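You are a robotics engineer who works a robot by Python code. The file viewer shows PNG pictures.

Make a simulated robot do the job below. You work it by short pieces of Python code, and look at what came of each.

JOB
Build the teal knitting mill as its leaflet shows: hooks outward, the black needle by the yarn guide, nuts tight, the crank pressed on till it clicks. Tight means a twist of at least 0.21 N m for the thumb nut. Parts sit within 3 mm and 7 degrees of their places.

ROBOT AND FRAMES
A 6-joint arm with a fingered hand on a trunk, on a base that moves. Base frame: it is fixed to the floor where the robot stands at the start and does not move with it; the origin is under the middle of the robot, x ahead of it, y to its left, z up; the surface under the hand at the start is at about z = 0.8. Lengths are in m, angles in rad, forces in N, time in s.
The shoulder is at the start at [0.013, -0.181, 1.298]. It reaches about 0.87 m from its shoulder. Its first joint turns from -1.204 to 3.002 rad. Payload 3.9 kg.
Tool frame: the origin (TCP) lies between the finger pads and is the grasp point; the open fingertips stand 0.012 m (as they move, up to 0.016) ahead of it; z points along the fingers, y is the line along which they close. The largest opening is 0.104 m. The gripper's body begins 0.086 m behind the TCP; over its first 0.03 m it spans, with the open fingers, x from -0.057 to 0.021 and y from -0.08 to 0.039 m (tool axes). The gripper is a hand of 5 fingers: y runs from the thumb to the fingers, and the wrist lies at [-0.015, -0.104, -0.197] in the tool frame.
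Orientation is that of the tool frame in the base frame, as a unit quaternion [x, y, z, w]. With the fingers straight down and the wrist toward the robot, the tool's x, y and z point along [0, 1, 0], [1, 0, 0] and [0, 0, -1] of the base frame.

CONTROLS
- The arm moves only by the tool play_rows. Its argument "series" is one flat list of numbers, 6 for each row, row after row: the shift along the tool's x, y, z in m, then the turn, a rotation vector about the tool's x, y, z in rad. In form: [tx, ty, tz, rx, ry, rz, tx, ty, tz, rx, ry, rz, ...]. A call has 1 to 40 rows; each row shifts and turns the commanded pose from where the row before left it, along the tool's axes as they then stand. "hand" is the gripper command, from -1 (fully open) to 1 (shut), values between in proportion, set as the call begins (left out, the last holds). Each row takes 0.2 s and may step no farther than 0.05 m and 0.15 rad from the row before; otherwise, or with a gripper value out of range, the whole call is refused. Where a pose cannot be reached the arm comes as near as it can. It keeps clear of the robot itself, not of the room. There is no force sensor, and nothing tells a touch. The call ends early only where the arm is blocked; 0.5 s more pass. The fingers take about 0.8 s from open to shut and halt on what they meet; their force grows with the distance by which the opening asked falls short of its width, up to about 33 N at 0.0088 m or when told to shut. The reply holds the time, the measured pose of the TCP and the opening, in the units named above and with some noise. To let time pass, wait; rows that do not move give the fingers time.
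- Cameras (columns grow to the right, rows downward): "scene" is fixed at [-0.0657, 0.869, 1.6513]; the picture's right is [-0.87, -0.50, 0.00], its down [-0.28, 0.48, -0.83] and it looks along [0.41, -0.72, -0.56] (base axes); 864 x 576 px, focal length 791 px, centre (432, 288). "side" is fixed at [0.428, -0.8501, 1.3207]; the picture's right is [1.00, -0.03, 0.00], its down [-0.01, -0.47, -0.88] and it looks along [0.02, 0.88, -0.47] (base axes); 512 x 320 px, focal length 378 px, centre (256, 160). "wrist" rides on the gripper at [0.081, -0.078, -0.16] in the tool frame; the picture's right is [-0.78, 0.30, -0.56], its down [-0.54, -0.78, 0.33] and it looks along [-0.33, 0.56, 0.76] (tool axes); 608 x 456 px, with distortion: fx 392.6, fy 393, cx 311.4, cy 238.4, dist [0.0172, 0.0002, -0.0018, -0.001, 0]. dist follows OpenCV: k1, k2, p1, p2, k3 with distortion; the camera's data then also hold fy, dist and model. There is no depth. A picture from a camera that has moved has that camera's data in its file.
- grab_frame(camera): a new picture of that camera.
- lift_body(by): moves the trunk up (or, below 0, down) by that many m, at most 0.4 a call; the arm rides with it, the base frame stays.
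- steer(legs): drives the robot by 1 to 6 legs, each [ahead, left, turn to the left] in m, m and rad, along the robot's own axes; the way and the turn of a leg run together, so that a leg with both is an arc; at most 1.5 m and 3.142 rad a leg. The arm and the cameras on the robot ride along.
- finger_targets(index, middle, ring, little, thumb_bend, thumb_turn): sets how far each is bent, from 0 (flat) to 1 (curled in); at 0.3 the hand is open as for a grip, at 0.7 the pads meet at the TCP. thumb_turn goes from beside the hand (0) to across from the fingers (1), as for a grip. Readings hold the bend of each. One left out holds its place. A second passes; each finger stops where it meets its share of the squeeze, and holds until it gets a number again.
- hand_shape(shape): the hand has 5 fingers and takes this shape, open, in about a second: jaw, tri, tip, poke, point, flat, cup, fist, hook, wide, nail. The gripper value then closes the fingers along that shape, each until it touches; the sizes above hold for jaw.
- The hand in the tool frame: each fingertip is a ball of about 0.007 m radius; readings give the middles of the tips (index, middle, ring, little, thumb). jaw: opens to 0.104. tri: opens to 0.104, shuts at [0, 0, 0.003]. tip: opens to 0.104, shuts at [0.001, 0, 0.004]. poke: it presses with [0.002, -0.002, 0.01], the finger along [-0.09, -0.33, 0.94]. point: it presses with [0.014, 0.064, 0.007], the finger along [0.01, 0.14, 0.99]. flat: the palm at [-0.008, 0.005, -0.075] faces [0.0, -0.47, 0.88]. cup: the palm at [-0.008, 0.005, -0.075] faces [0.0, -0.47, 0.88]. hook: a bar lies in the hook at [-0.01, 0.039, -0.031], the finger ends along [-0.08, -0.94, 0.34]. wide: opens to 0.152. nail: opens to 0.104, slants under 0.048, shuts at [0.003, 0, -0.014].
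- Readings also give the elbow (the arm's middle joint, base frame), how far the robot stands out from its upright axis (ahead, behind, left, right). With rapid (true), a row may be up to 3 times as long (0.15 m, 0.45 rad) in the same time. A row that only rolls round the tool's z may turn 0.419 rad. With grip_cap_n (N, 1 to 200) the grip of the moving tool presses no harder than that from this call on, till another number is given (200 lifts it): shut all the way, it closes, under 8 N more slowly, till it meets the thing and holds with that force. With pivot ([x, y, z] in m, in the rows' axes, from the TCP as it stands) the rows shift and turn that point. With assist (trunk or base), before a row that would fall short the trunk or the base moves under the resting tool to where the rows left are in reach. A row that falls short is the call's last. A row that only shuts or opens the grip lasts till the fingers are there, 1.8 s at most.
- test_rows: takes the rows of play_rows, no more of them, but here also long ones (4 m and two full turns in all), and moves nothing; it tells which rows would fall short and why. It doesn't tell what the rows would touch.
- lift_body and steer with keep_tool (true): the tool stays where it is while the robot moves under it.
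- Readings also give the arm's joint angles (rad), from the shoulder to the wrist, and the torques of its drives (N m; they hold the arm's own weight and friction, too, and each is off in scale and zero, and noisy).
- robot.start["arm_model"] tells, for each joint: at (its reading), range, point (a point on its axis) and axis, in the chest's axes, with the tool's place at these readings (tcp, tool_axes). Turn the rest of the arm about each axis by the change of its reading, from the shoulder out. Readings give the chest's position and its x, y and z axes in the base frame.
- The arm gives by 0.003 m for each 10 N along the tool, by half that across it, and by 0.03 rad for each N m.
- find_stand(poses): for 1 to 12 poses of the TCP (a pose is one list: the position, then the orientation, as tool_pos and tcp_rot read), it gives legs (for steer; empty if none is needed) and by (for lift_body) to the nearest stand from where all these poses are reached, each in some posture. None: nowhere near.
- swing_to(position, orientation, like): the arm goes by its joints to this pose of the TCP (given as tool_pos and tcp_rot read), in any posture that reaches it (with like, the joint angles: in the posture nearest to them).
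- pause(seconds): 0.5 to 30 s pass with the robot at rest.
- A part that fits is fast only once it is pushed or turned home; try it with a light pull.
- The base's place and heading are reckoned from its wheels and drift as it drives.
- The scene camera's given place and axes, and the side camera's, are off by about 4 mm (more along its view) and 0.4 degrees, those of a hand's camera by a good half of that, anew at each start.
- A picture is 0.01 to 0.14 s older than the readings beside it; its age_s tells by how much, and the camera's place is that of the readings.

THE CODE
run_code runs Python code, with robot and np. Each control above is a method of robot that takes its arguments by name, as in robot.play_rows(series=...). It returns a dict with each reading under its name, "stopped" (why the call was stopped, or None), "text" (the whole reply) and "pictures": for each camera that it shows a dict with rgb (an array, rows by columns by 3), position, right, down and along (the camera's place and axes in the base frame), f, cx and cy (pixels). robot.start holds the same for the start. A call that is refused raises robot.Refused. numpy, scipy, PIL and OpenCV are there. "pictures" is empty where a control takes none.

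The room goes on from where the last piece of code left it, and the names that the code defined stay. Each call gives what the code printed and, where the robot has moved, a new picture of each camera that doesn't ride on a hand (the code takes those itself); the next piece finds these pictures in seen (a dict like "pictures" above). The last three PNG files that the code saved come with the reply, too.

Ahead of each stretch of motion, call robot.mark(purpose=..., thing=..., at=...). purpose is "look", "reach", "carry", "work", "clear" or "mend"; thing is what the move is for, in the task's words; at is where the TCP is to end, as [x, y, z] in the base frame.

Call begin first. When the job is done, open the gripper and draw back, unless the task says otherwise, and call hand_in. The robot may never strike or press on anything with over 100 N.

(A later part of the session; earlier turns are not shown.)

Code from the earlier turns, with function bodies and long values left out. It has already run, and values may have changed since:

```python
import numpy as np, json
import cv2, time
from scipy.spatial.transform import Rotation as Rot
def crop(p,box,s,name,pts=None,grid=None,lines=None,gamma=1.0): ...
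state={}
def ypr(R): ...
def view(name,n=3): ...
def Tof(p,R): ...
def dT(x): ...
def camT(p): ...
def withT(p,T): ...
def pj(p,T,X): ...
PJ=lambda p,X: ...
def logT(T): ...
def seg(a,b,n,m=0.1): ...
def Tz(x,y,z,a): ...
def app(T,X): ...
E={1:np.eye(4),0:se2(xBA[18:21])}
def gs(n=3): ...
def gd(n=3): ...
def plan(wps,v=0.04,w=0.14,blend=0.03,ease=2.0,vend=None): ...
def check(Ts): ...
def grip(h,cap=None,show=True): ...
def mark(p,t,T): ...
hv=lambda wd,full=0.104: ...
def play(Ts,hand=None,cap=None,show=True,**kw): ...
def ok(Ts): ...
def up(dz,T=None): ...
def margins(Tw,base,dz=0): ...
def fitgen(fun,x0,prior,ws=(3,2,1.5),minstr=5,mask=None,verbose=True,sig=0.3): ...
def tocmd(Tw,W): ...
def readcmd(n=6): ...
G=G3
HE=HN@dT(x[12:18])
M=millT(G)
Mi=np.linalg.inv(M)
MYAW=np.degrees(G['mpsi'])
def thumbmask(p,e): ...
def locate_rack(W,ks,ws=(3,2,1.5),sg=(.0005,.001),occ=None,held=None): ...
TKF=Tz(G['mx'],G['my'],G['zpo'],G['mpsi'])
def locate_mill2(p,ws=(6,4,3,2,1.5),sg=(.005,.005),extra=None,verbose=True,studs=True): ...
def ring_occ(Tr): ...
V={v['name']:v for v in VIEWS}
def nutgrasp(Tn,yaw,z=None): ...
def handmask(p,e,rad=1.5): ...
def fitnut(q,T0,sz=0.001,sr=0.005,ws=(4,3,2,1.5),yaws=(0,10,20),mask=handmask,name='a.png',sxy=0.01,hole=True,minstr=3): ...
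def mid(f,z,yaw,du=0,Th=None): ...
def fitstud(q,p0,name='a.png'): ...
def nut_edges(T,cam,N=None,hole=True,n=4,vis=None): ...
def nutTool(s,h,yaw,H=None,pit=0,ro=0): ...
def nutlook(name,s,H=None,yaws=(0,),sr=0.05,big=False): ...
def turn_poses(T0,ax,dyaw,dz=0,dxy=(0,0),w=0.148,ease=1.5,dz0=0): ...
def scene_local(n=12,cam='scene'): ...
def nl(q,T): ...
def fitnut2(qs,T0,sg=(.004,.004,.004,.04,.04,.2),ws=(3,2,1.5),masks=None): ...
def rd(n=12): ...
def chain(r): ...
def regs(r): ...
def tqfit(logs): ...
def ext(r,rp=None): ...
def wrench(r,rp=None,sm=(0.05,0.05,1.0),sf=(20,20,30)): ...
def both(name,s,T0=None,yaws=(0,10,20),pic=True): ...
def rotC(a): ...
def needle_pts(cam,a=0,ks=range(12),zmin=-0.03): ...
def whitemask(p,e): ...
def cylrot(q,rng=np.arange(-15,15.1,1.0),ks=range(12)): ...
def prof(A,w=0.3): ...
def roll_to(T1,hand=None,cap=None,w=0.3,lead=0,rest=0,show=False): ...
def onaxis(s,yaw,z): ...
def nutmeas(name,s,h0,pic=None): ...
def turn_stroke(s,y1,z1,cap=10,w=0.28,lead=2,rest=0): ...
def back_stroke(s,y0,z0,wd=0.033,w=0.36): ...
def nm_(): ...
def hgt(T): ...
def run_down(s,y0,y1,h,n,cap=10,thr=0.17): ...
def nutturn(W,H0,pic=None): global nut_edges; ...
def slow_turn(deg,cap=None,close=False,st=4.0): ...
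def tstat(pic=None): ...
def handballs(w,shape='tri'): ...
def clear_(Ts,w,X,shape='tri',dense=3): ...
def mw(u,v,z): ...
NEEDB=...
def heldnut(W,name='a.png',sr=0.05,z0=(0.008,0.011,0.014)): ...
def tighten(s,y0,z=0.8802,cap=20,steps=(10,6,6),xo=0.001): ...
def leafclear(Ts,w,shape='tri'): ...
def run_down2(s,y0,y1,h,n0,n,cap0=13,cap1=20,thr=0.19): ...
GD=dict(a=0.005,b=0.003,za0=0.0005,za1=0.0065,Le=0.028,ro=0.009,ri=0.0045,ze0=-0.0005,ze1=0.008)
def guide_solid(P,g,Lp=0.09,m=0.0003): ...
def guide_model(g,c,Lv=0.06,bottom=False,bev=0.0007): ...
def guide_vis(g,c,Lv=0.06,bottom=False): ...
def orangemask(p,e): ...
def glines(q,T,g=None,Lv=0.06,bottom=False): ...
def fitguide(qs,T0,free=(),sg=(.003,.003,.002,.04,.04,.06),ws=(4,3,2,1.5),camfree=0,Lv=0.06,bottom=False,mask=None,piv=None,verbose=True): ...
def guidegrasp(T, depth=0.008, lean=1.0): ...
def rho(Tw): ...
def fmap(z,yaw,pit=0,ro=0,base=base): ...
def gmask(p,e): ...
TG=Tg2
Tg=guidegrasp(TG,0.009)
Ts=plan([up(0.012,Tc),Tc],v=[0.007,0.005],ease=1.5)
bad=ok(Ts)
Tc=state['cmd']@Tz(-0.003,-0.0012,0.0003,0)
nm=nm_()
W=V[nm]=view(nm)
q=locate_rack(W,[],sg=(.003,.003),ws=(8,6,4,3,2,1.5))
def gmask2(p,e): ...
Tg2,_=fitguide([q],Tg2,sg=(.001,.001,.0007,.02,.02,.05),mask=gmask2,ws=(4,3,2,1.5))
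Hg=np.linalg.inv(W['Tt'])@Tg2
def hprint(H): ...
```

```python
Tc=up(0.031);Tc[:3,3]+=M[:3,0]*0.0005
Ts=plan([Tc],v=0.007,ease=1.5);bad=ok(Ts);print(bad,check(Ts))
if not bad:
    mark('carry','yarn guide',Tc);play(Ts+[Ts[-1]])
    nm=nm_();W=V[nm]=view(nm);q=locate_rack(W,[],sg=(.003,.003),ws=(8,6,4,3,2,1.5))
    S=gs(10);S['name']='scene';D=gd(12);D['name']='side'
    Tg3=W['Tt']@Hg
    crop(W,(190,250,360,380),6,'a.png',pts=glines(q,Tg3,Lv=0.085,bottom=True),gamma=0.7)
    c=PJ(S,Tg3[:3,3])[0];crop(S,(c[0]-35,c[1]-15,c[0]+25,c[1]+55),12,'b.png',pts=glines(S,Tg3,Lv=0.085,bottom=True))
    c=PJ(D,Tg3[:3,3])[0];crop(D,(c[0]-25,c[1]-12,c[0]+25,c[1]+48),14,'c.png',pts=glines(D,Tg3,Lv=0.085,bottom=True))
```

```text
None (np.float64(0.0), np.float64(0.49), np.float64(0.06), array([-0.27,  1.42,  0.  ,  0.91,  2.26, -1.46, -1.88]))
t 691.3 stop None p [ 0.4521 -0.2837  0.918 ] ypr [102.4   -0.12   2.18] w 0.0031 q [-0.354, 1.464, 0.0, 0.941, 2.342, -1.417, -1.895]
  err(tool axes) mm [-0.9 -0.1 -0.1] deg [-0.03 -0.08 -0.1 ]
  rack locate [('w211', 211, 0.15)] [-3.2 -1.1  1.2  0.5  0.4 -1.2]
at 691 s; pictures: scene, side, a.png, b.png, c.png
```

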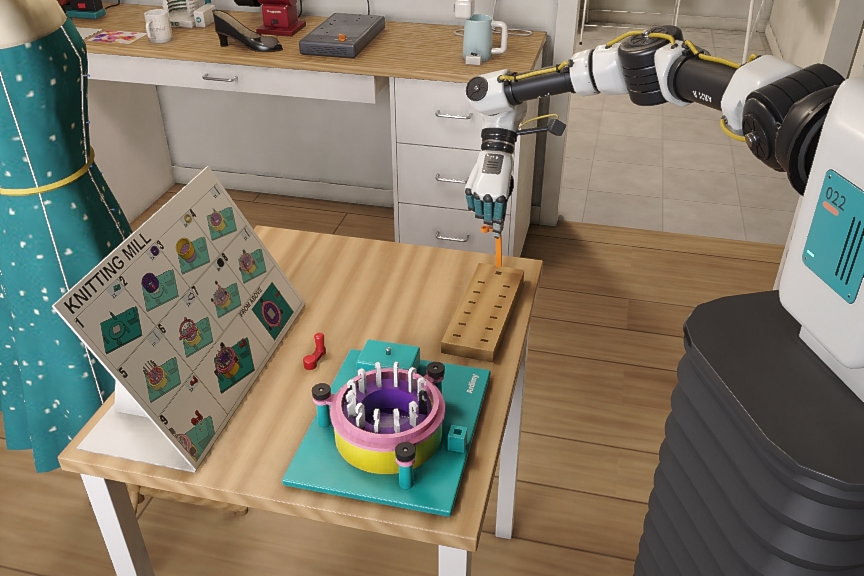

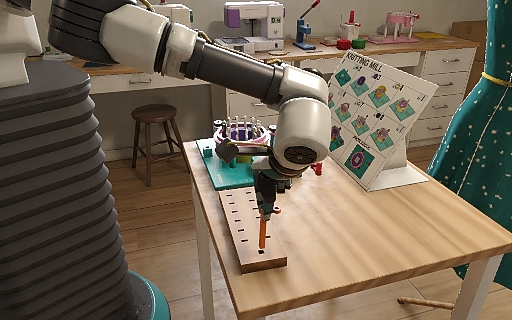

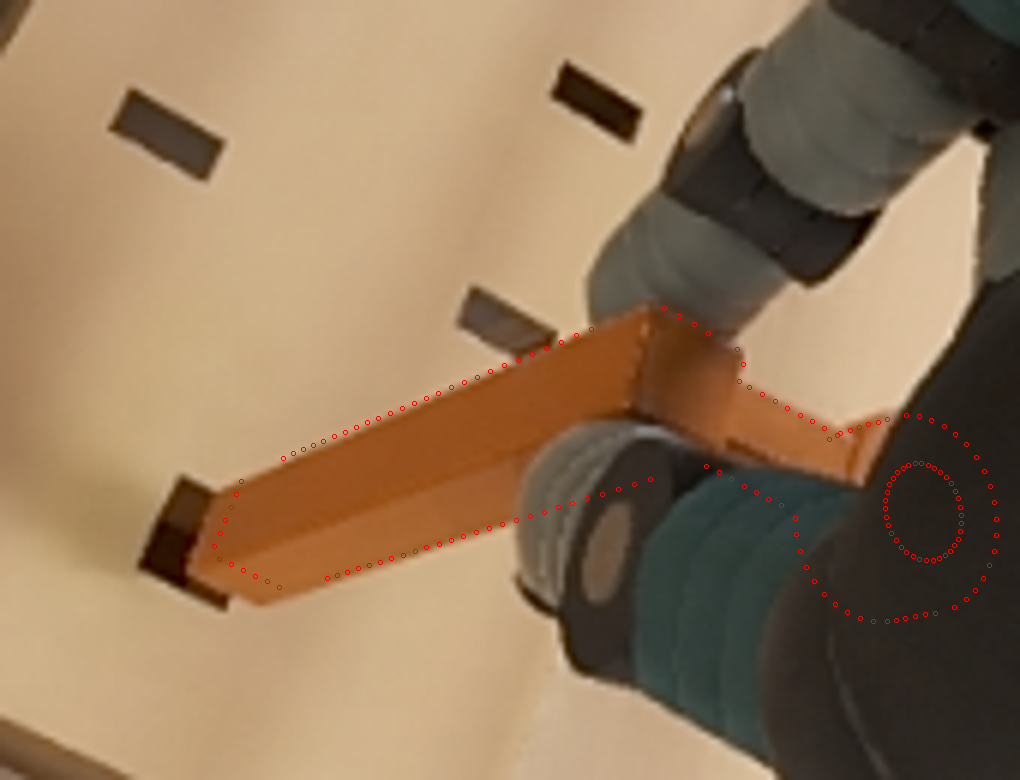

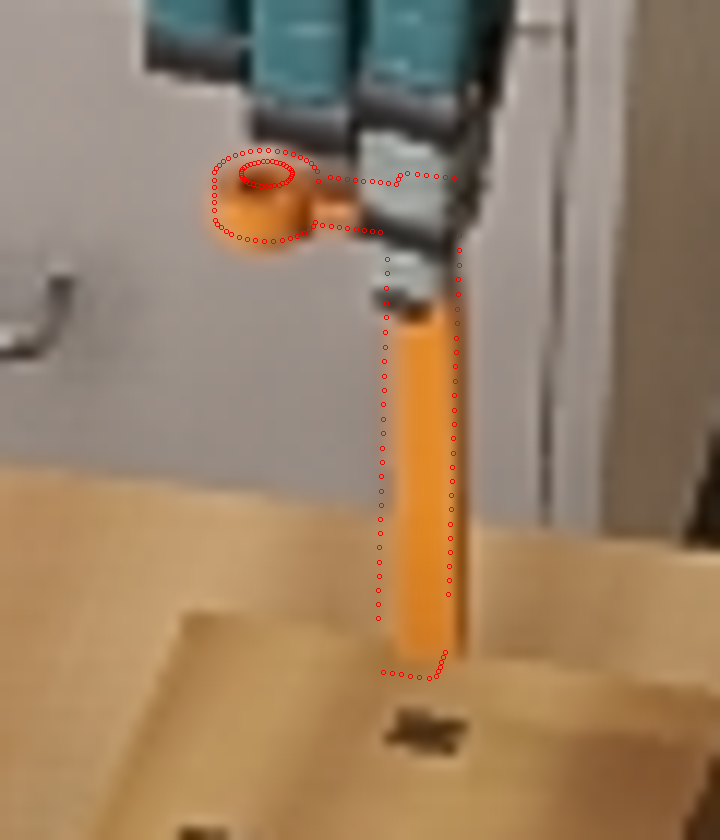

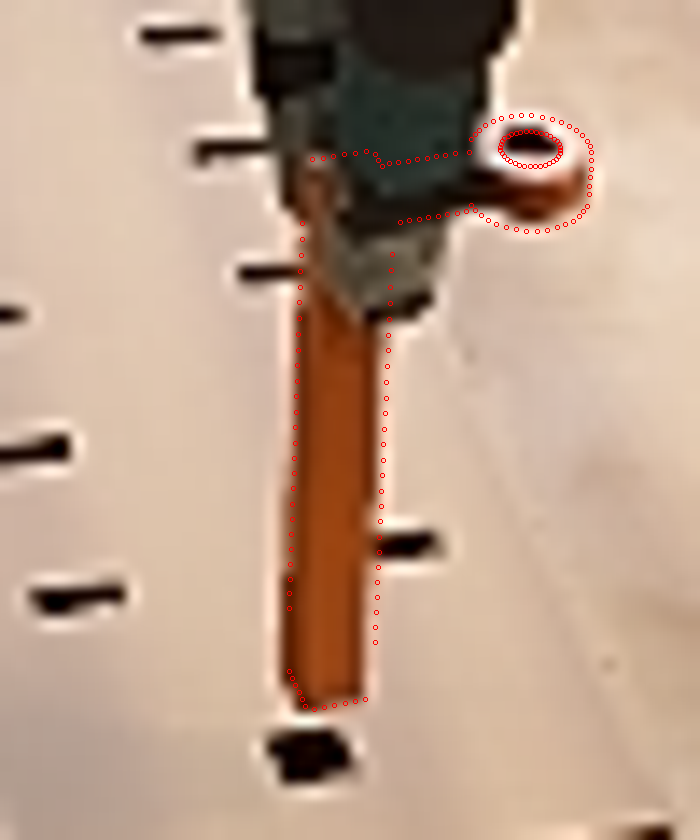

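```python
GD['Lv']=0.087
def fitguide2(qs,T0,free=(),sg=(.0015,.001,.001,.03,.04,.06),ws=(4,3,2,1.5),camfree=0.0006,piv=(0,0,-0.009),zmin=None,verbose=True):
    keys=list(free);pv=Tof(piv,np.eye(3));pvi=np.linalg.inv(pv);vis=[]
    for q in qs:
        c=app(np.linalg.inv(T0),np.array(q['position']));w=guide_vis(GD,c,GD['Lv'],True);X=np.concatenate(guide_model(GD,c,GD['Lv'],True)[0])
        if q['name'][0]!='w':w=w*((X[:,2]<-0.026)|(X[:,0]>0.016))
        if zmin is not None:w=w*(app(T0,X)[:,2]>zmin)
        vis.append(w)
    nk=6+len(keys)
    def par(x):
        g=dict(GD)
        for i,k in enumerate(keys):g[k]=GD[k]+x[6+i]
        return T0@pv@dT(x[:6])@pvi,g
    def f(x):
        T,g=par(x);o=[]
        for i,(q,w) in enumerate(zip(qs,vis)):
            Tc=camT(q).copy();Tc[:3,3]+=x[nk+3*i:nk+3+3*i]
            es,_=guide_model(g,app(np.linalg.inv(T),Tc[:3,3]),g['Lv'],True);o.append((q,[pj(q,Tc,app(T,e)) for e in es],w))
        return o
    s=np.r_[sg,[0.003]*len(keys),np.concatenate([[1e-5 if q['name'][0]=='w' else camfree]*3 for q in qs])]
    x=fitgen(f,np.zeros(len(s)),lambda x:x/s,ws=ws,mask=gmask2,verbose=verbose,minstr=3);T,g=par(x);state['gp']=[np.concatenate(l[1])[l[2]>0] for l in f(x)];state['gx']=x
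    return T,g
Tg3,g=fitguide2([q,S,D],Tg3,free=['Lv'],camfree=0.001,ws=(5,4,3,2,1.5));GD.update(g);print(g['Lv'],np.sqrt(state['cov'][6,6]),(state['gx'][7:].reshape(-1,3)*1000).round(1))
Hg=np.linalg.inv(W['Tt'])@Tg3;hprint(Hg);print(Rot.from_matrix(Tg3[:3,:3]).as_euler('ZYX',degrees=True),app(Tg3,np.array([0,0,-GD['Lv']])))
crop(W,(190,250,360,380),6,'a.png',pts=state['gp'][0],gamma=0.7)
SO=mw(G['bu'],0,G['zb']);print(SO)
```

```text
fit [('w211', 64, 0.16), ('scene', 99, 0.18), ('side', 105, 0.19)]
0.08409068913799772 0.00038543176808980334 [[-0.   0.   0. ]
 [ 0.4  0.3 -0.3]
 [ 0.1 -0.9 -0.9]]
  pinch pt [ 0.9 -0.3  4.1] rot [ 1.9  0.6 -4.1] [[2.1, 9.8, 5.0], [0.0, -10.0, 3.9]]
[16.54324727  2.80521555 -1.61014373] [ 0.45165725 -0.29214719  0.83787964]
[0.31105823 0.14039194 0.84304109]
at 691 s; pictures: a.png
```

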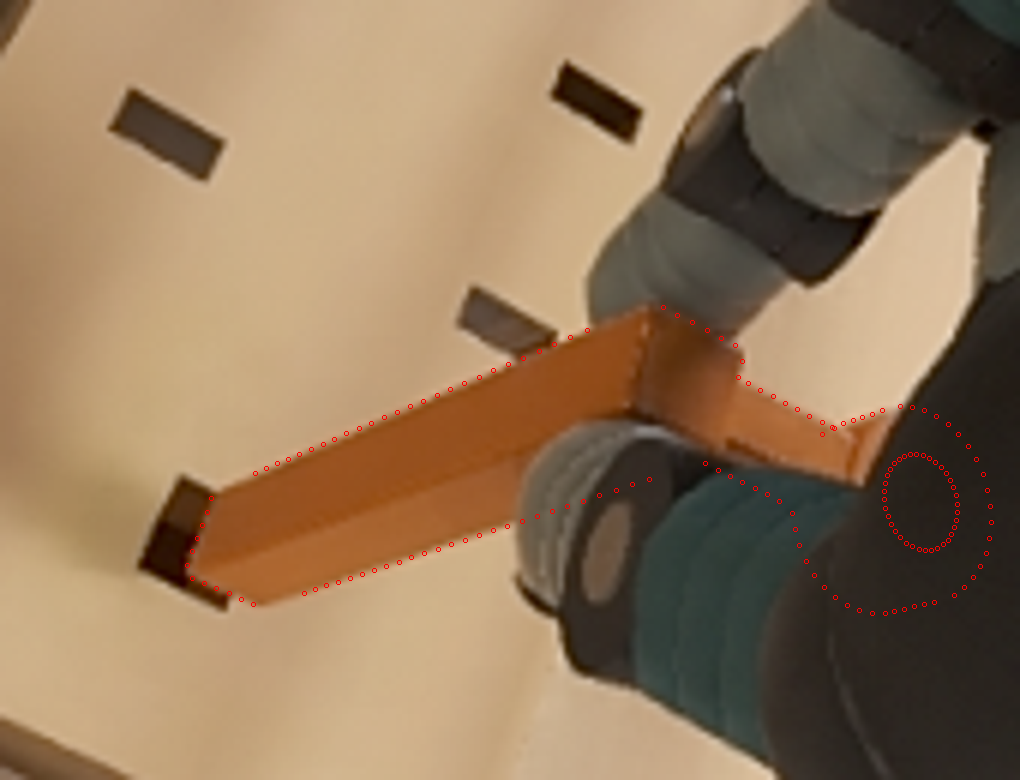

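```python
import inspect
from PIL import Image
s_=robot.grab_frame(camera='scene')['pictures']['scene'];d_=robot.grab_frame(camera='side')['pictures']['side'];w_=robot.grab_frame(camera='wrist')['pictures']['wrist']
Image.fromarray(s_['rgb']).resize((1296,864),Image.LANCZOS).save('a.png')
Image.fromarray(d_['rgb']).resize((1024,640),Image.LANCZOS).save('b.png')
Image.fromarray(w_['rgb']).resize((912,684),Image.LANCZOS).save('c.png')
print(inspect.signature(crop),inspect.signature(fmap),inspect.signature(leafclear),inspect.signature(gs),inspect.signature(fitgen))
```

```text
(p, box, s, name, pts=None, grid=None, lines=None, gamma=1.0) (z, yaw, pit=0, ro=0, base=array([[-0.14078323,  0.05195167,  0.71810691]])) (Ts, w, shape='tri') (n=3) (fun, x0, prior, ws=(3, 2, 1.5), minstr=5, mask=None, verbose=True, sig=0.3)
at 691 s; pictures: a.png, b.png, c.png
```

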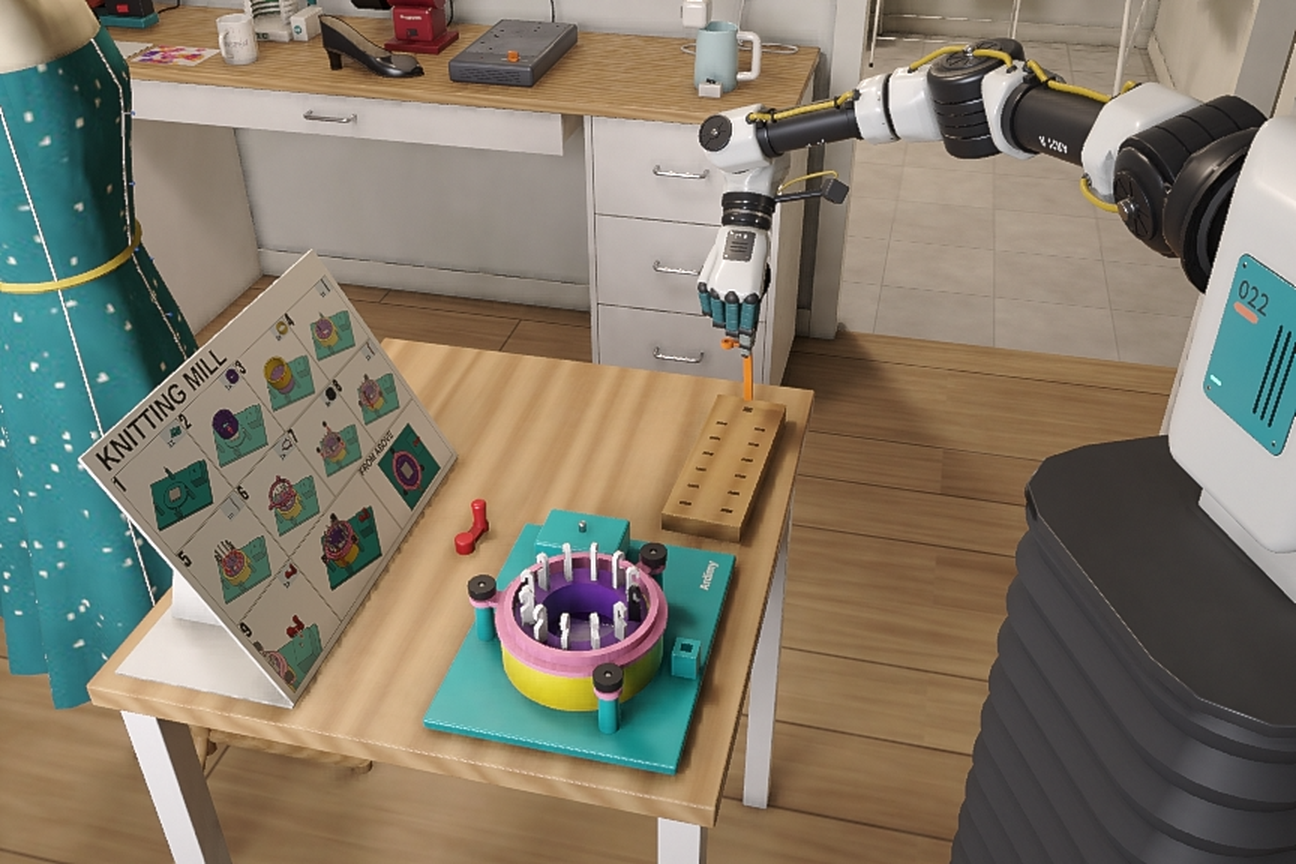

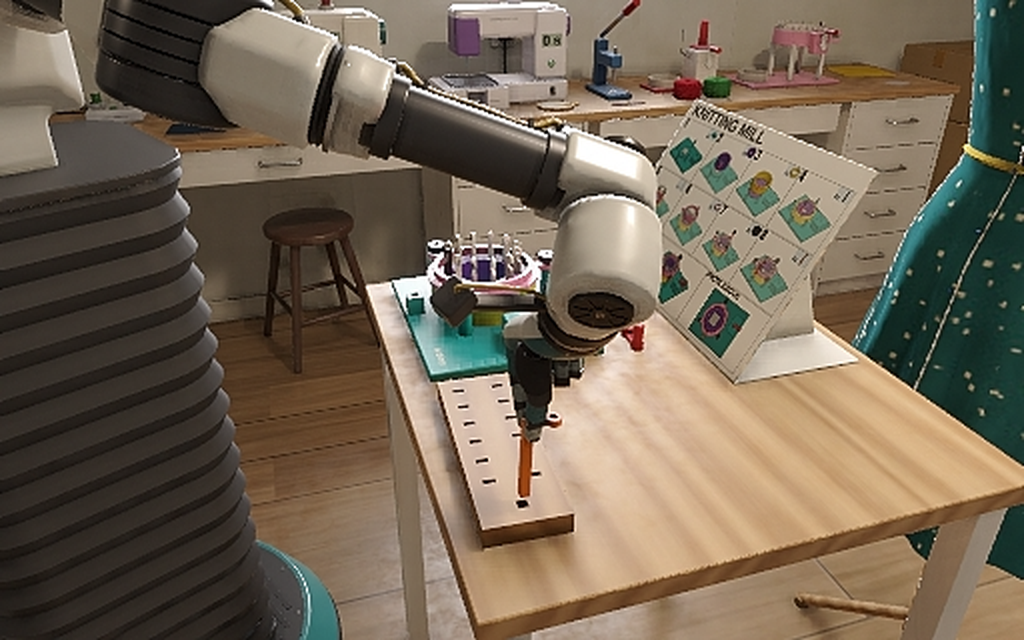

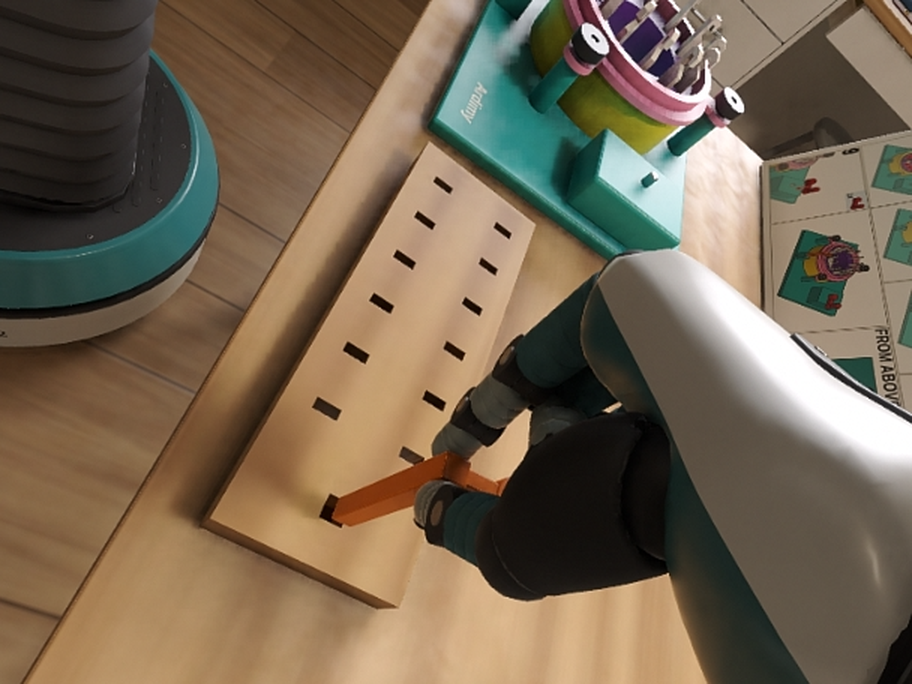

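```python
Tc,res=readcmd();print(res,(logT(np.linalg.inv(state['cmd'])@Tc)*[1000,1000,1000,57.3,57.3,57.3]).round(2))
Ei=np.linalg.inv(E[7])
def guideT(h): return Tof(np.array(SO)+[0,0,GD['Lv']+h],Rot.from_euler('z',MYAW,degrees=True).as_matrix())
Tgt=guideT(0.012)@np.linalg.inv(Hg);print(Tgt[:3,3],ypr(Tgt[:3,:3]) if True else 0)
Tnow=E[7]@state['cmd'];print(Tnow[:3,3],app(Mi,Tnow[:3,3]))
def wp(u,v,z,yaw): return Ei@Tof(mw(u,v,z),Rot.from_euler('z',yaw-ypr(Tgt[:3,:3])[0],degrees=True).as_matrix()@Tgt[:3,:3])
for cand in [[(-0.05,-0.40,0.945,110),(-0.04,-0.25,0.955,118),(-0.10,-0.10,0.95,112)],
             [(-0.05,-0.40,0.94,106),(-0.02,-0.28,0.95,108),(-0.09,-0.13,0.95,108)],
             [(-0.06,-0.38,0.945,118),(-0.06,-0.24,0.95,128),(-0.10,-0.10,0.95,115)]]:
    wps=[wp(*c) for c in cand]+[Ei@Tgt]
    Ts=plan(wps,v=0.03,w=0.08,ease=3);print(len(Ts),check(Ts),ok(Ts))
    m,_=margins(np.array([E[7]@T for T in Ts]),np.tile([[-0.14078323,0.05195167,0.71810691]],(len(Ts),1)));print(m.round(2))
    print(np.array([app(Mi,(E[7]@T@Hg@Tof((0,0,-GD['Lv']),np.eye(3)))[:3,3]) for T in Ts[::2]]).round(3).tolist())
```

```text
0.0002767396069622568 [ 0.01 -0.14 -0.44  0.    0.01  0.01]
[0.31188477 0.14074304 0.93421705] [101.7   -1.88  -0.49]
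[ 0.45174366 -0.28768868  0.91789906] [-0.08424326 -0.45022066  0.91789906]
20 (np.float64(0.0001), np.float64(0.38), np.float64(0.18), array([ 0.07,  0.55,  0.  ,  2.13,  1.07, -1.56, -0.62])) None
[0.34 0.35 0.39 0.43 0.49 0.54 0.6  0.65 0.67 0.72 0.8  0.7  0.61 0.52
 0.46 0.42 0.39 0.38 0.38 0.38]
[[-0.086, -0.448, 0.841], [-0.067, -0.42, 0.854], [-0.05, -0.369, 0.867], [-0.045, -0.313, 0.872], [-0.046, -0.257, 0.874], [-0.06, -0.203, 0.874], [-0.081, -0.15, 0.872], [-0.097, -0.096, 0.869], [-0.102, -0.041, 0.861], [-0.103, -0.006, 0.856]]
20 (np.float64(0.0001), np.float64(0.38), np.float64(0.22), array([ 0.07,  0.55,  0.  ,  2.13,  1.07, -1.56, -0.62])) None
[0.34 0.36 0.39 0.44 0.49 0.54 0.59 0.64 0.7  0.71 0.66 0.56 0.54 0.51
 0.45 0.41 0.39 0.38 0.38 0.38]
[[-0.086, -0.448, 0.841], [-0.066, -0.418, 0.852], [-0.043, -0.367, 0.863], [-0.03, -0.311, 0.868], [-0.034, -0.257, 0.871], [-0.056, -0.205, 0.871], [-0.079, -0.153, 0.87], [-0.093, -0.098, 0.867], [-0.099, -0.041, 0.86], [-0.102, -0.006, 0.856]]
20 (np.float64(0.0001), np.float64(0.38), np.float64(0.17), array([ 0.07,  0.55,  0.  ,  2.13,  1.07, -1.56, -0.62])) None
[-1.68 -0.63  0.39  0.43  0.47  0.53  0.56  0.57  0.56  0.59  0.64  0.72
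  0.64  0.55  0.48  0.43  0.4   0.39  0.38  0.38]
[[-0.087, -0.449, 0.84], [-0.078, -0.423, 0.85], [-0.065, -0.38, 0.862], [-0.061, -0.327, 0.868], [-0.061, -0.269, 0.87], [-0.07, -0.212, 0.871], [-0.085, -0.156, 0.871], [-0.098, -0.099, 0.869], [-0.102, -0.042, 0.862], [-0.103, -0.006, 0.856]]
at 691 s; pictures: scene, side
```

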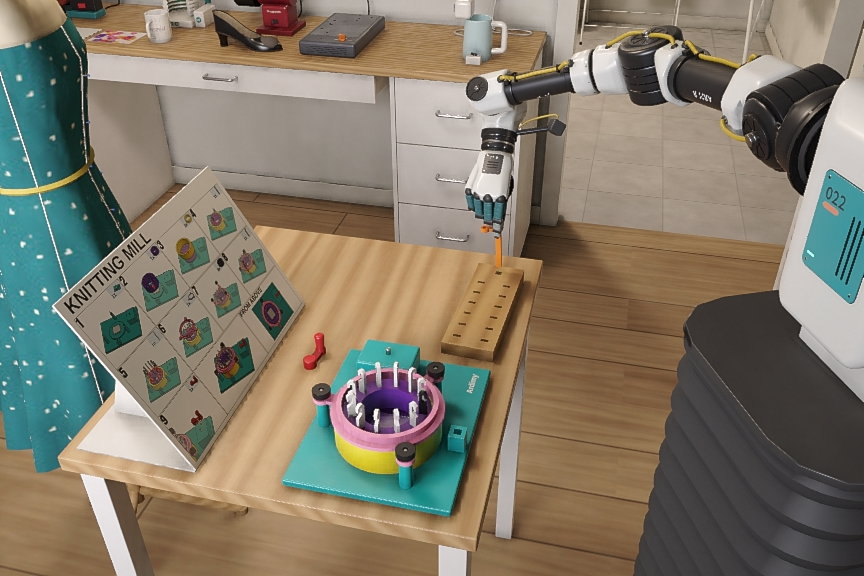

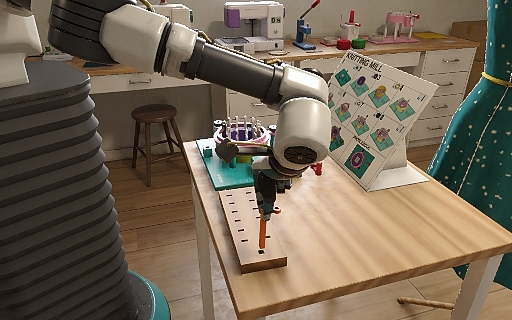

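```python
Tgt=guideT(0.008)@np.linalg.inv(Hg)
for cand in [[(-0.087,-0.38,0.94,103),(-0.10,-0.07,0.945,102)],[(-0.065,-0.38,0.94,105),(-0.065,-0.25,0.945,107),(-0.102,-0.08,0.943,104)]]:
    wps=[wp(*c) for c in cand]+[Ei@Tgt]
    Ts=plan(wps,v=0.03,w=0.08,ease=3);print(len(Ts),check(Ts),ok(Ts))
    m,_=margins(np.array([E[7]@T for T in Ts]),np.tile([[-0.14078323,0.05195167,0.71810691]],(len(Ts),1)));print(m.round(2))
    print(np.array([app(Mi,(E[7]@T@Hg@Tof((0,0,-GD['Lv']),np.eye(3)))[:3,3]) for T in Ts[::2]]).round(3).tolist())
    print(clear_(Ts,0.008,NEEDB,'tip'))
```

```text
19 (np.float64(0.1025), np.float64(0.05), np.float64(1.36), array([-0.97,  2.52,  0.  ,  2.15,  1.76,  0.35, -0.23])) row 3, 4, 5, 6, 7, 8, 9, 10, 11, 12, 13, 14, 15, 16, 17, 19 (row 3: joint 4 at its end (1 is at the shoulder); short by 0.017 m and 0.017 rad; another posture of the arm reaches the last pose; with assist the robot looks for a place from which the rows are in reach)
[-1.66 -1.62 -0.39 -0.65 -0.92 -1.06 -0.95 -0.89 -0.83 -0.73 -0.53 -0.38
 -0.32 -0.35  0.38  0.37  0.38  0.38  0.39]
[[-0.089, -0.447, 0.841], [-0.088, -0.412, 0.851], [-0.089, -0.355, 0.86], [-0.091, -0.298, 0.862], [-0.094, -0.24, 0.863], [-0.096, -0.183, 0.864], [-0.099, -0.126, 0.865], [-0.101, -0.069, 0.863], [-0.102, -0.019, 0.855], [-0.103, 0.0, 0.851]]
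(0.0417, 17, [0.0, 0.012, 0.004, 0.007])
19 (np.float64(0.042), np.float64(0.15), np.float64(0.58), array([ 0.07,  0.54,  0.  ,  2.13,  1.07, -1.56, -0.63])) row 4, 5, 6, 7, 8, 9, 10, 11, 12, 13, 14, 15, 16, 17, 18 (row 4: joint 4 at its end (1 is at the shoulder); short by 0.026 m and 0.017 rad; another posture of the arm reaches the last pose; with assist the robot looks for a place from which the rows are in reach)
[-0.68  0.38  0.3  -0.32 -0.51 -0.57 -0.57 -0.57 -0.55 -0.51 -0.36 -0.32
  0.44  0.42  0.39  0.38  0.38  0.38  0.39]
[[-0.087, -0.447, 0.841], [-0.077, -0.412, 0.851], [-0.067, -0.356, 0.861], [-0.066, -0.298, 0.864], [-0.07, -0.241, 0.865], [-0.08, -0.184, 0.865], [-0.093, -0.127, 0.864], [-0.101, -0.07, 0.861], [-0.103, -0.02, 0.854], [-0.103, 0.0, 0.851]]
(0.0418, 17, [0.0, 0.012, 0.004, 0.007])
at 691 s; pictures: scene, side
```

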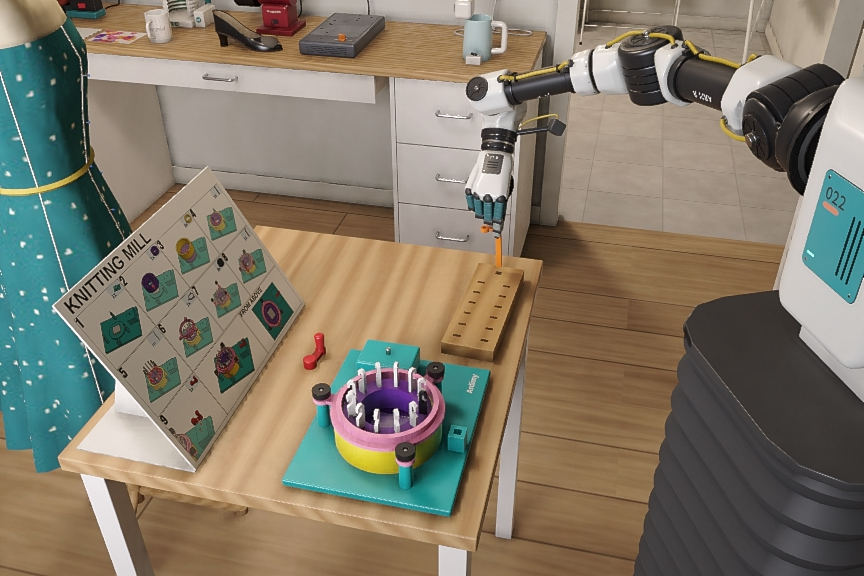

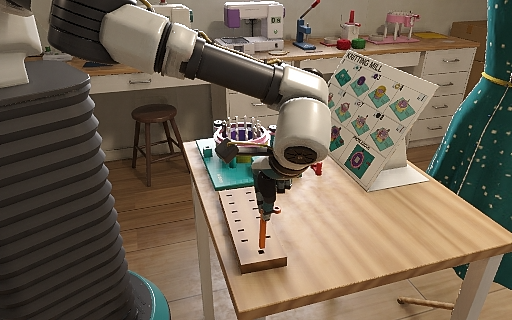

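```python
Tgt=guideT(0.006)@np.linalg.inv(Hg)
wps=[wp(*c) for c in [(-0.05,-0.40,0.94,106),(-0.022,-0.28,0.948,108),(-0.093,-0.13,0.948,108),(-0.102,-0.025,0.942,103)]]+[Ei@Tgt]
Ts=plan(wps,v=[0.028,0.028,0.028,0.026,0.012],w=0.08,ease=3);print(len(Ts),check(Ts),ok(Ts))
m,_=margins(np.array([E[7]@T for T in Ts]),np.tile([[-0.14078323,0.05195167,0.71810691]],(len(Ts),1)));print(m.round(2))
print(np.array([app(Mi,(E[7]@T@Hg@Tof((0,0,-GD['Lv']),np.eye(3)))[:3,3]) for T in Ts[::2]]).round(3).tolist())
if ok(Ts) is None and m.min()>0.25:
    mark('carry','yarn guide',Ts[-1])
    r=play(Ts+[Ts[-1]])
    W=view(nm_(),6);print(W['name'])
    Image.fromarray(W['rgb']).resize((1216,912),Image.LANCZOS).save('a.png')
```

```text
23 (np.float64(0.0001), np.float64(0.37), np.float64(0.22), array([ 0.07,  0.54,  0.  ,  2.12,  1.06, -1.56, -0.63])) None
[0.34 0.36 0.39 0.43 0.48 0.53 0.58 0.62 0.68 0.72 0.66 0.58 0.49 0.5
 0.49 0.44 0.4  0.38 0.38 0.38 0.38 0.39 0.39]
[[-0.086, -0.448, 0.841], [-0.067, -0.421, 0.851], [-0.045, -0.373, 0.862], [-0.032, -0.321, 0.866], [-0.032, -0.27, 0.868], [-0.051, -0.221, 0.869], [-0.074, -0.172, 0.869], [-0.092, -0.123, 0.868], [-0.099, -0.074, 0.866], [-0.102, -0.031, 0.861], [-0.103, -0.007, 0.853], [-0.103, 0.0, 0.849]]
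t 696.7 stop None p [0.311  0.1443 0.9291] ypr [101.83  -2.14  -0.45] w 0.0017 q [0.065, 0.536, 0.0, 2.128, 1.063, -1.555, -0.632]
  err(tool axes) mm [ 0.  -0.2 -0.9] deg [-0.26  0.05 -0.07]
w212
at 697 s; pictures: scene, side, a.png
```

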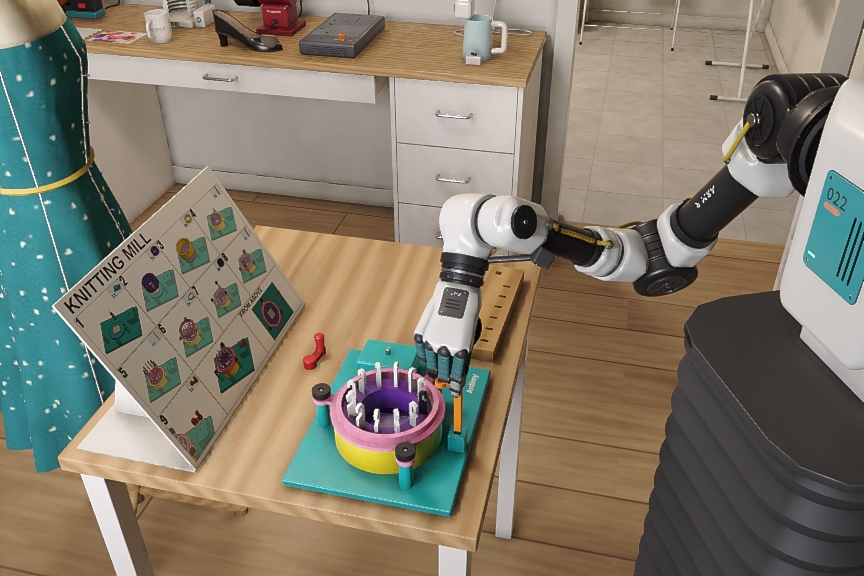

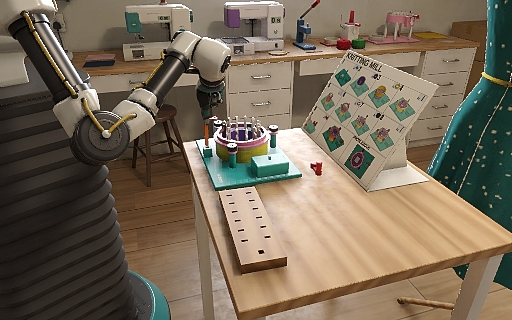

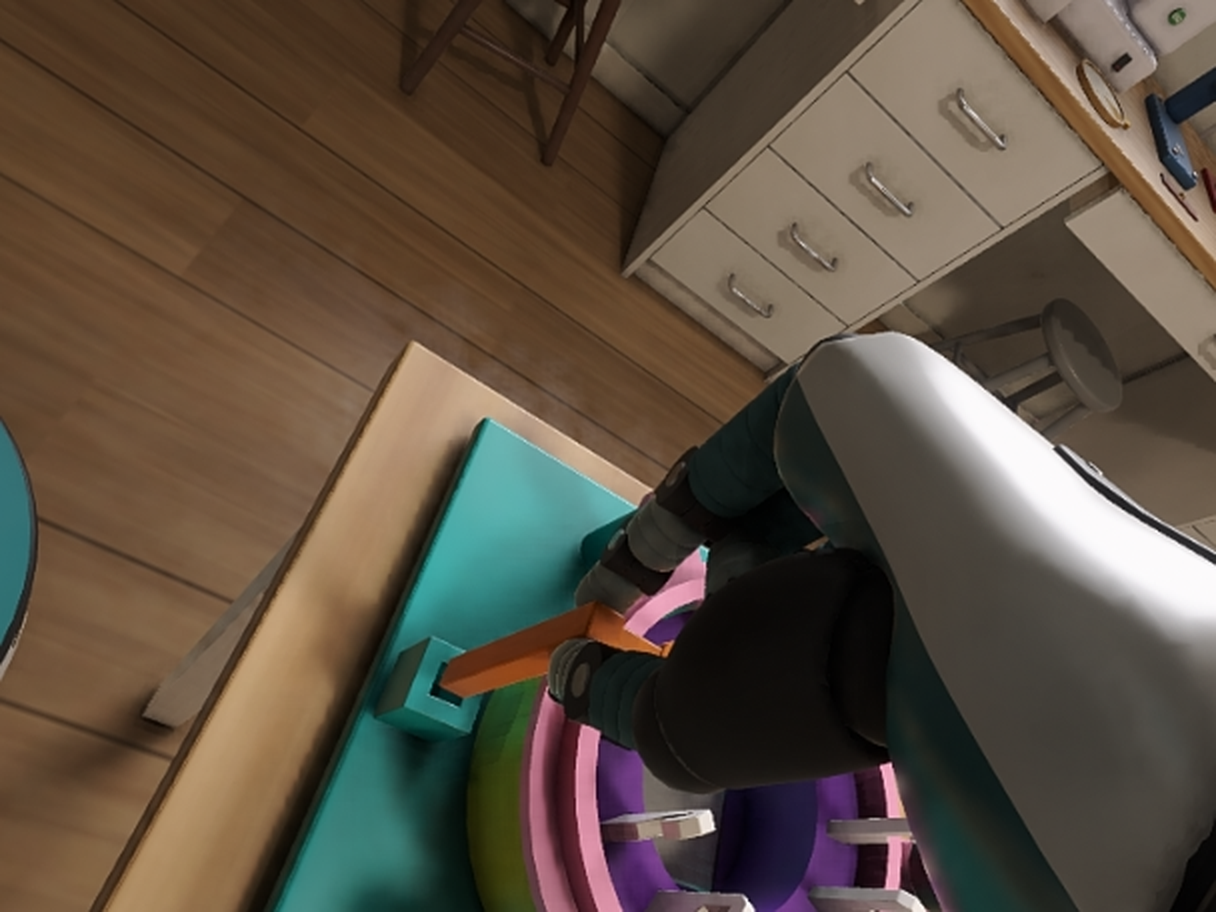

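```python
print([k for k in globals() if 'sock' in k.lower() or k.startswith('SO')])
q=locate_mill2(W,extra=ring_occ(TKF))
print('tool',W['Tt'][:3,3],ypr(W['Tt'][:3,:3]))
S=scene_local(12,'scene');D_=scene_local(12,'side')
q['name']=W['name']
TG,_=fitguide2([q,S],W['Tt']@Hg)
def gprint(T):
    b=app(T,np.array([0,0,-GD['Lv']]));print('  foot-SO (mill axes) mm',((Mi[:3,:3]@(b-np.array(SO)))*1000).round(2),'top-SO',((Mi[:3,:3]@(T[:3,3]-np.array(SO)))*1000).round(2),'euler mill',Rot.from_matrix(Mi[:3,:3]@T[:3,:3]).as_euler('ZYX',degrees=True).round(2))
gprint(W['Tt']@Hg);gprint(TG);hprint(np.linalg.inv(W['Tt'])@TG)
def sqr(c,a,z,n=12):
    P=[np.array([x*a,y*a,0]) for x,y in((-1,-1),(1,-1),(1,1),(-1,1))]
    return np.concatenate([np.linspace(p,q_,n) for p,q_ in zip(P,P[1:]+P[:1])])@M[:3,:3].T+[c[0],c[1],z]
SK=np.r_[sqr(SO,0.0055,SO[2],6),sqr(SO,0.0118,SO[2],10)]
def around(q,P,hw,hh):
    c=PJ(q,np.array([P]))[0];return (int(c[0]-hw),int(c[1]-hh),int(c[0]+hw),int(c[1]+hh))
crop(q,around(q,np.array(SO)+[0,0,0.02],70,45),9,'a.png',pts=np.r_[PJ(q,SK),glines(q,TG,GD,GD['Lv'],True)])
crop(S,around(S,np.array(SO)+[0,0,0.03],40,45),11,'b.png',pts=np.r_[PJ(S,SK),glines(S,TG,GD,GD['Lv'],True)])
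crop(D_,around(D_,np.array(SO)+[0,0,0.03],25,30),16,'c.png',pts=np.r_[PJ(D_,SK),glines(D_,TG,GD,GD['Lv'],True)][::3])
```

```text
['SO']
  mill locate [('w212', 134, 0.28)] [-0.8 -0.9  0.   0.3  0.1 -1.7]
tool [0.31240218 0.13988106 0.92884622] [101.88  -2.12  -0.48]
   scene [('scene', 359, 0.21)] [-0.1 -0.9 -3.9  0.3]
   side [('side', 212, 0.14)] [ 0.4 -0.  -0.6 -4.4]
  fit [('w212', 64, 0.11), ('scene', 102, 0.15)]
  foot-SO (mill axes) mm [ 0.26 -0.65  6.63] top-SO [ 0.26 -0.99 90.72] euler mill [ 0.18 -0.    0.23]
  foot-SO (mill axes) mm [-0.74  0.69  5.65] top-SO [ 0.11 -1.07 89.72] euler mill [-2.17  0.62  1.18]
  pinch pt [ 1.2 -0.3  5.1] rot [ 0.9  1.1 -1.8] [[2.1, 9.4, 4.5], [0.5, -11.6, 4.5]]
at 697 s; pictures: a.png, b.png, c.png
```

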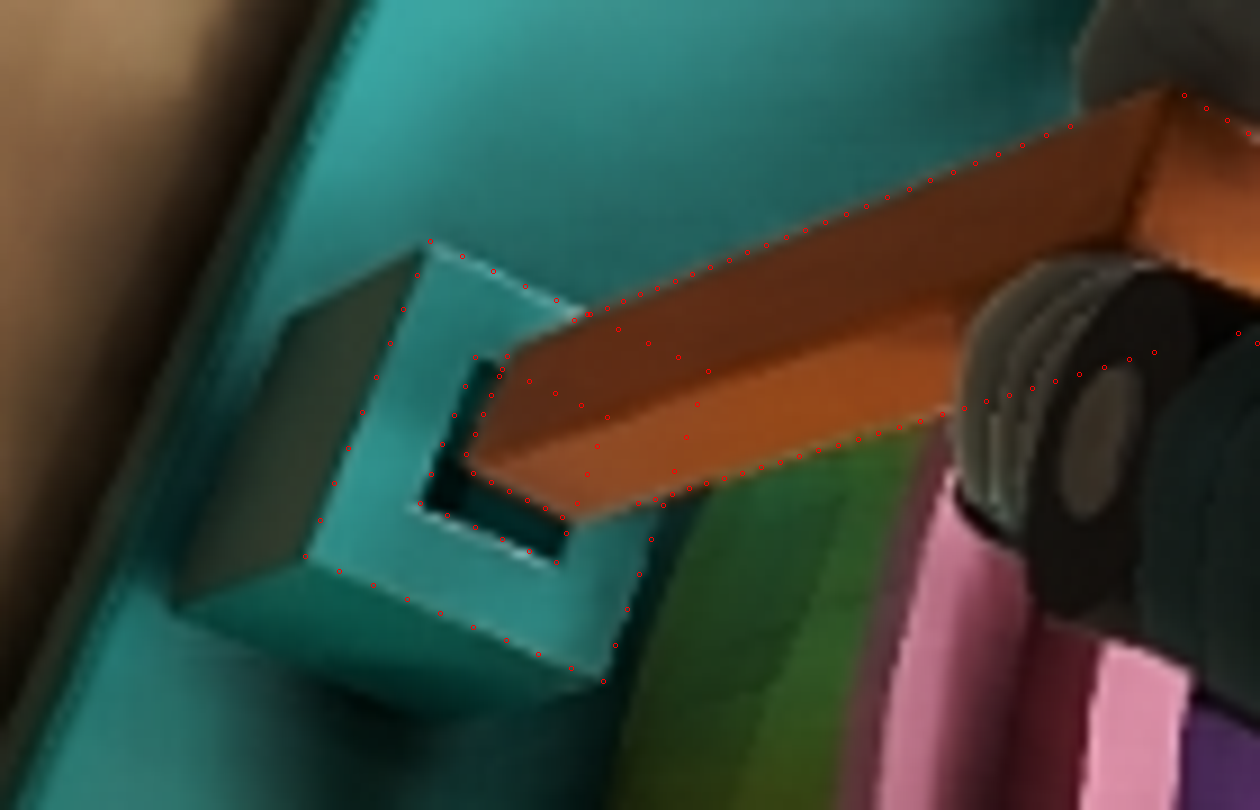

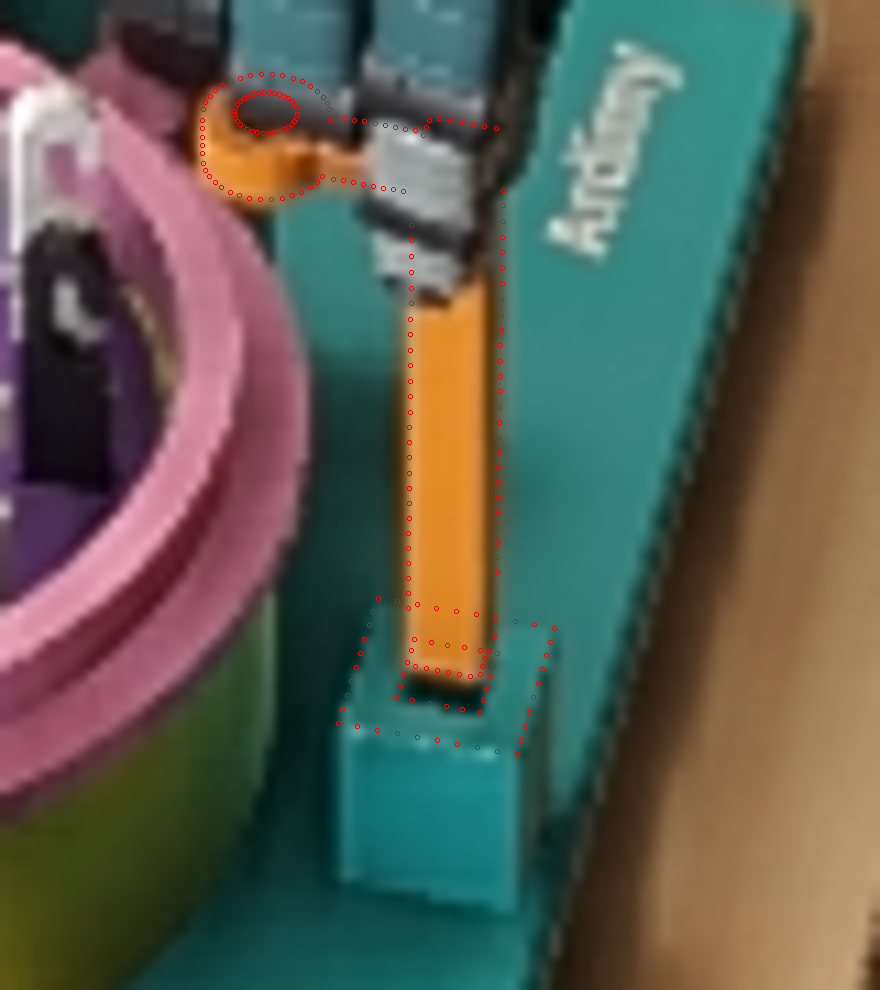

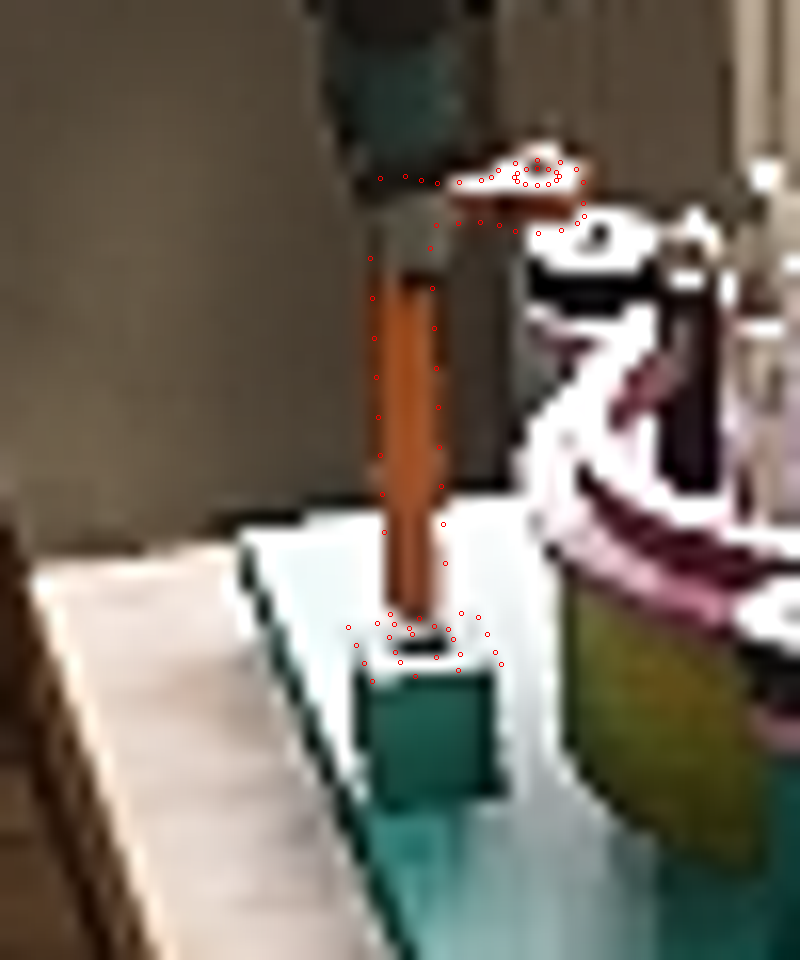

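```python
TS0=Tof(np.array(SO),M[:3,:3])
def sock_model(c,A=0.0118,a=0.0055,H=0.028):
    o=[];w=[]
    for sx in(-1,1):
        o+= [seg((sx*A,-A,0),(sx*A,A,0),12),seg((-A,sx*A,0),(A,sx*A,0),12),seg((sx*a,-a,0),(sx*a,a,0),7,.15),seg((-a,sx*a,0),(a,sx*a,0),7,.15)]
        w+=[np.ones(12),np.ones(12),np.ones(7),np.ones(7)]
        for sy in(-1,1):
            v=(sx*c[0]>A) or (sy*c[1]>A);o.append(seg((sx*A,sy*A,-H),(sx*A,sy*A,0),10));w.append(np.full(10,1.0*v))
        o+=[seg((sx*A,-A,-H),(sx*A,A,-H),10),seg((-A,sx*A,-H),(A,sx*A,-H),10)];w+=[np.full(10,1.0*(sx*c[0]>A)),np.full(10,1.0*(sx*c[1]>A))]
    return o,np.concatenate(w)
def sock_vis(c,TGs):
    o,w=sock_model(c);X=np.concatenate(o);dv=c-X;dv/=np.linalg.norm(dv,axis=1)[:,None];t=np.linspace(0.0,0.13,130)
    Y=(X[:,None]+t[None,:,None]*dv[:,None]).reshape(-1,3);Y=app(np.linalg.inv(TGs),Y).reshape(len(X),-1,3)
    return w*~guide_solid(Y,GD,GD['Lv'],-0.0009).any(1)
def sock_local(q,TG,sg=0.001):
    c=app(np.linalg.inv(TS0),np.array(q['position']));wt=sock_vis(c,np.linalg.inv(TS0)@TG);T0=camT(q)
    def cam(x):
        T=T0.copy();T[:3,3]+=x[:3];return T
    def f(x):
        o,_=sock_model(c,0.0118+x[3],0.0055+x[4]);return [(q,[pj(q,cam(x),app(TS0,e)) for e in o],wt)]
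    x=fitgen(f,np.zeros(5),lambda x:x/np.array([sg,sg,sg,.0003,.0003]),ws=(3,2.4,2),verbose=False,minstr=3)
    print('  sock',state['fitstat'],(x*1000).round(2),'mill',(Mi[:3,:3]@x[:3]*1000).round(2));p=withT(q,cam(x));p['pts']=np.concatenate(f(x)[0][1])[wt>0];return p
def gmeas(W,T0=None,show=True,zmin=None):
    q=locate_mill2(W,extra=ring_occ(TKF));q['name']=W['name'];S=scene_local(12,'scene');T0=W['Tt']@Hg if T0 is None else T0
    q2=sock_local(q,T0,0.0005);S2=sock_local(S,T0,0.001)
    W['Tt']=camT(q2)@np.linalg.inv(HE)
    T,_=fitguide2([q2,S2],W['Tt']@Hg,camfree=0.0002,zmin=zmin);gprint(T);hprint(np.linalg.inv(W['Tt'])@T)
    if show:
        crop(q2,around(q2,np.array(SO)+[0,0,0.02],70,45),9,'a.png',pts=np.r_[q2['pts'],state['gp'][0]])
        crop(S2,around(S2,np.array(SO)+[0,0,0.03],40,45),11,'b.png',pts=np.r_[S2['pts'],state['gp'][1]])
    return T
TG=gmeas(W,TG)
```

```text
mill locate [('w212', 134, 0.28)] [-0.8 -0.9  0.   0.3  0.1 -1.7]
   scene [('scene', 357, 0.21)] [-0.1 -0.9 -3.6  0.3]
  sock [('w212', 99, 0.11)] [-0.07 -0.01 -0.02  0.07  0.05] mill [-0.07  0.01 -0.02]
  sock [('scene', 98, 0.12)] [ 0.12 -0.1   0.18 -0.02 -0.01] mill [ 0.08 -0.13  0.18]
  fit [('w212', 63, 0.09), ('scene', 92, 0.12)]
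  foot-SO (mill axes) mm [-0.72  0.67  5.8 ] top-SO [ 0.58 -0.45 89.87] euler mill [-2.85  0.92  0.71]
  pinch pt [0.7 0.3 4.9] rot [ 1.4  1.4 -1.1] [[2.1, 9.4, 4.5], [0.5, -11.6, 4.5]]
at 697 s; pictures: a.png, b.png
```

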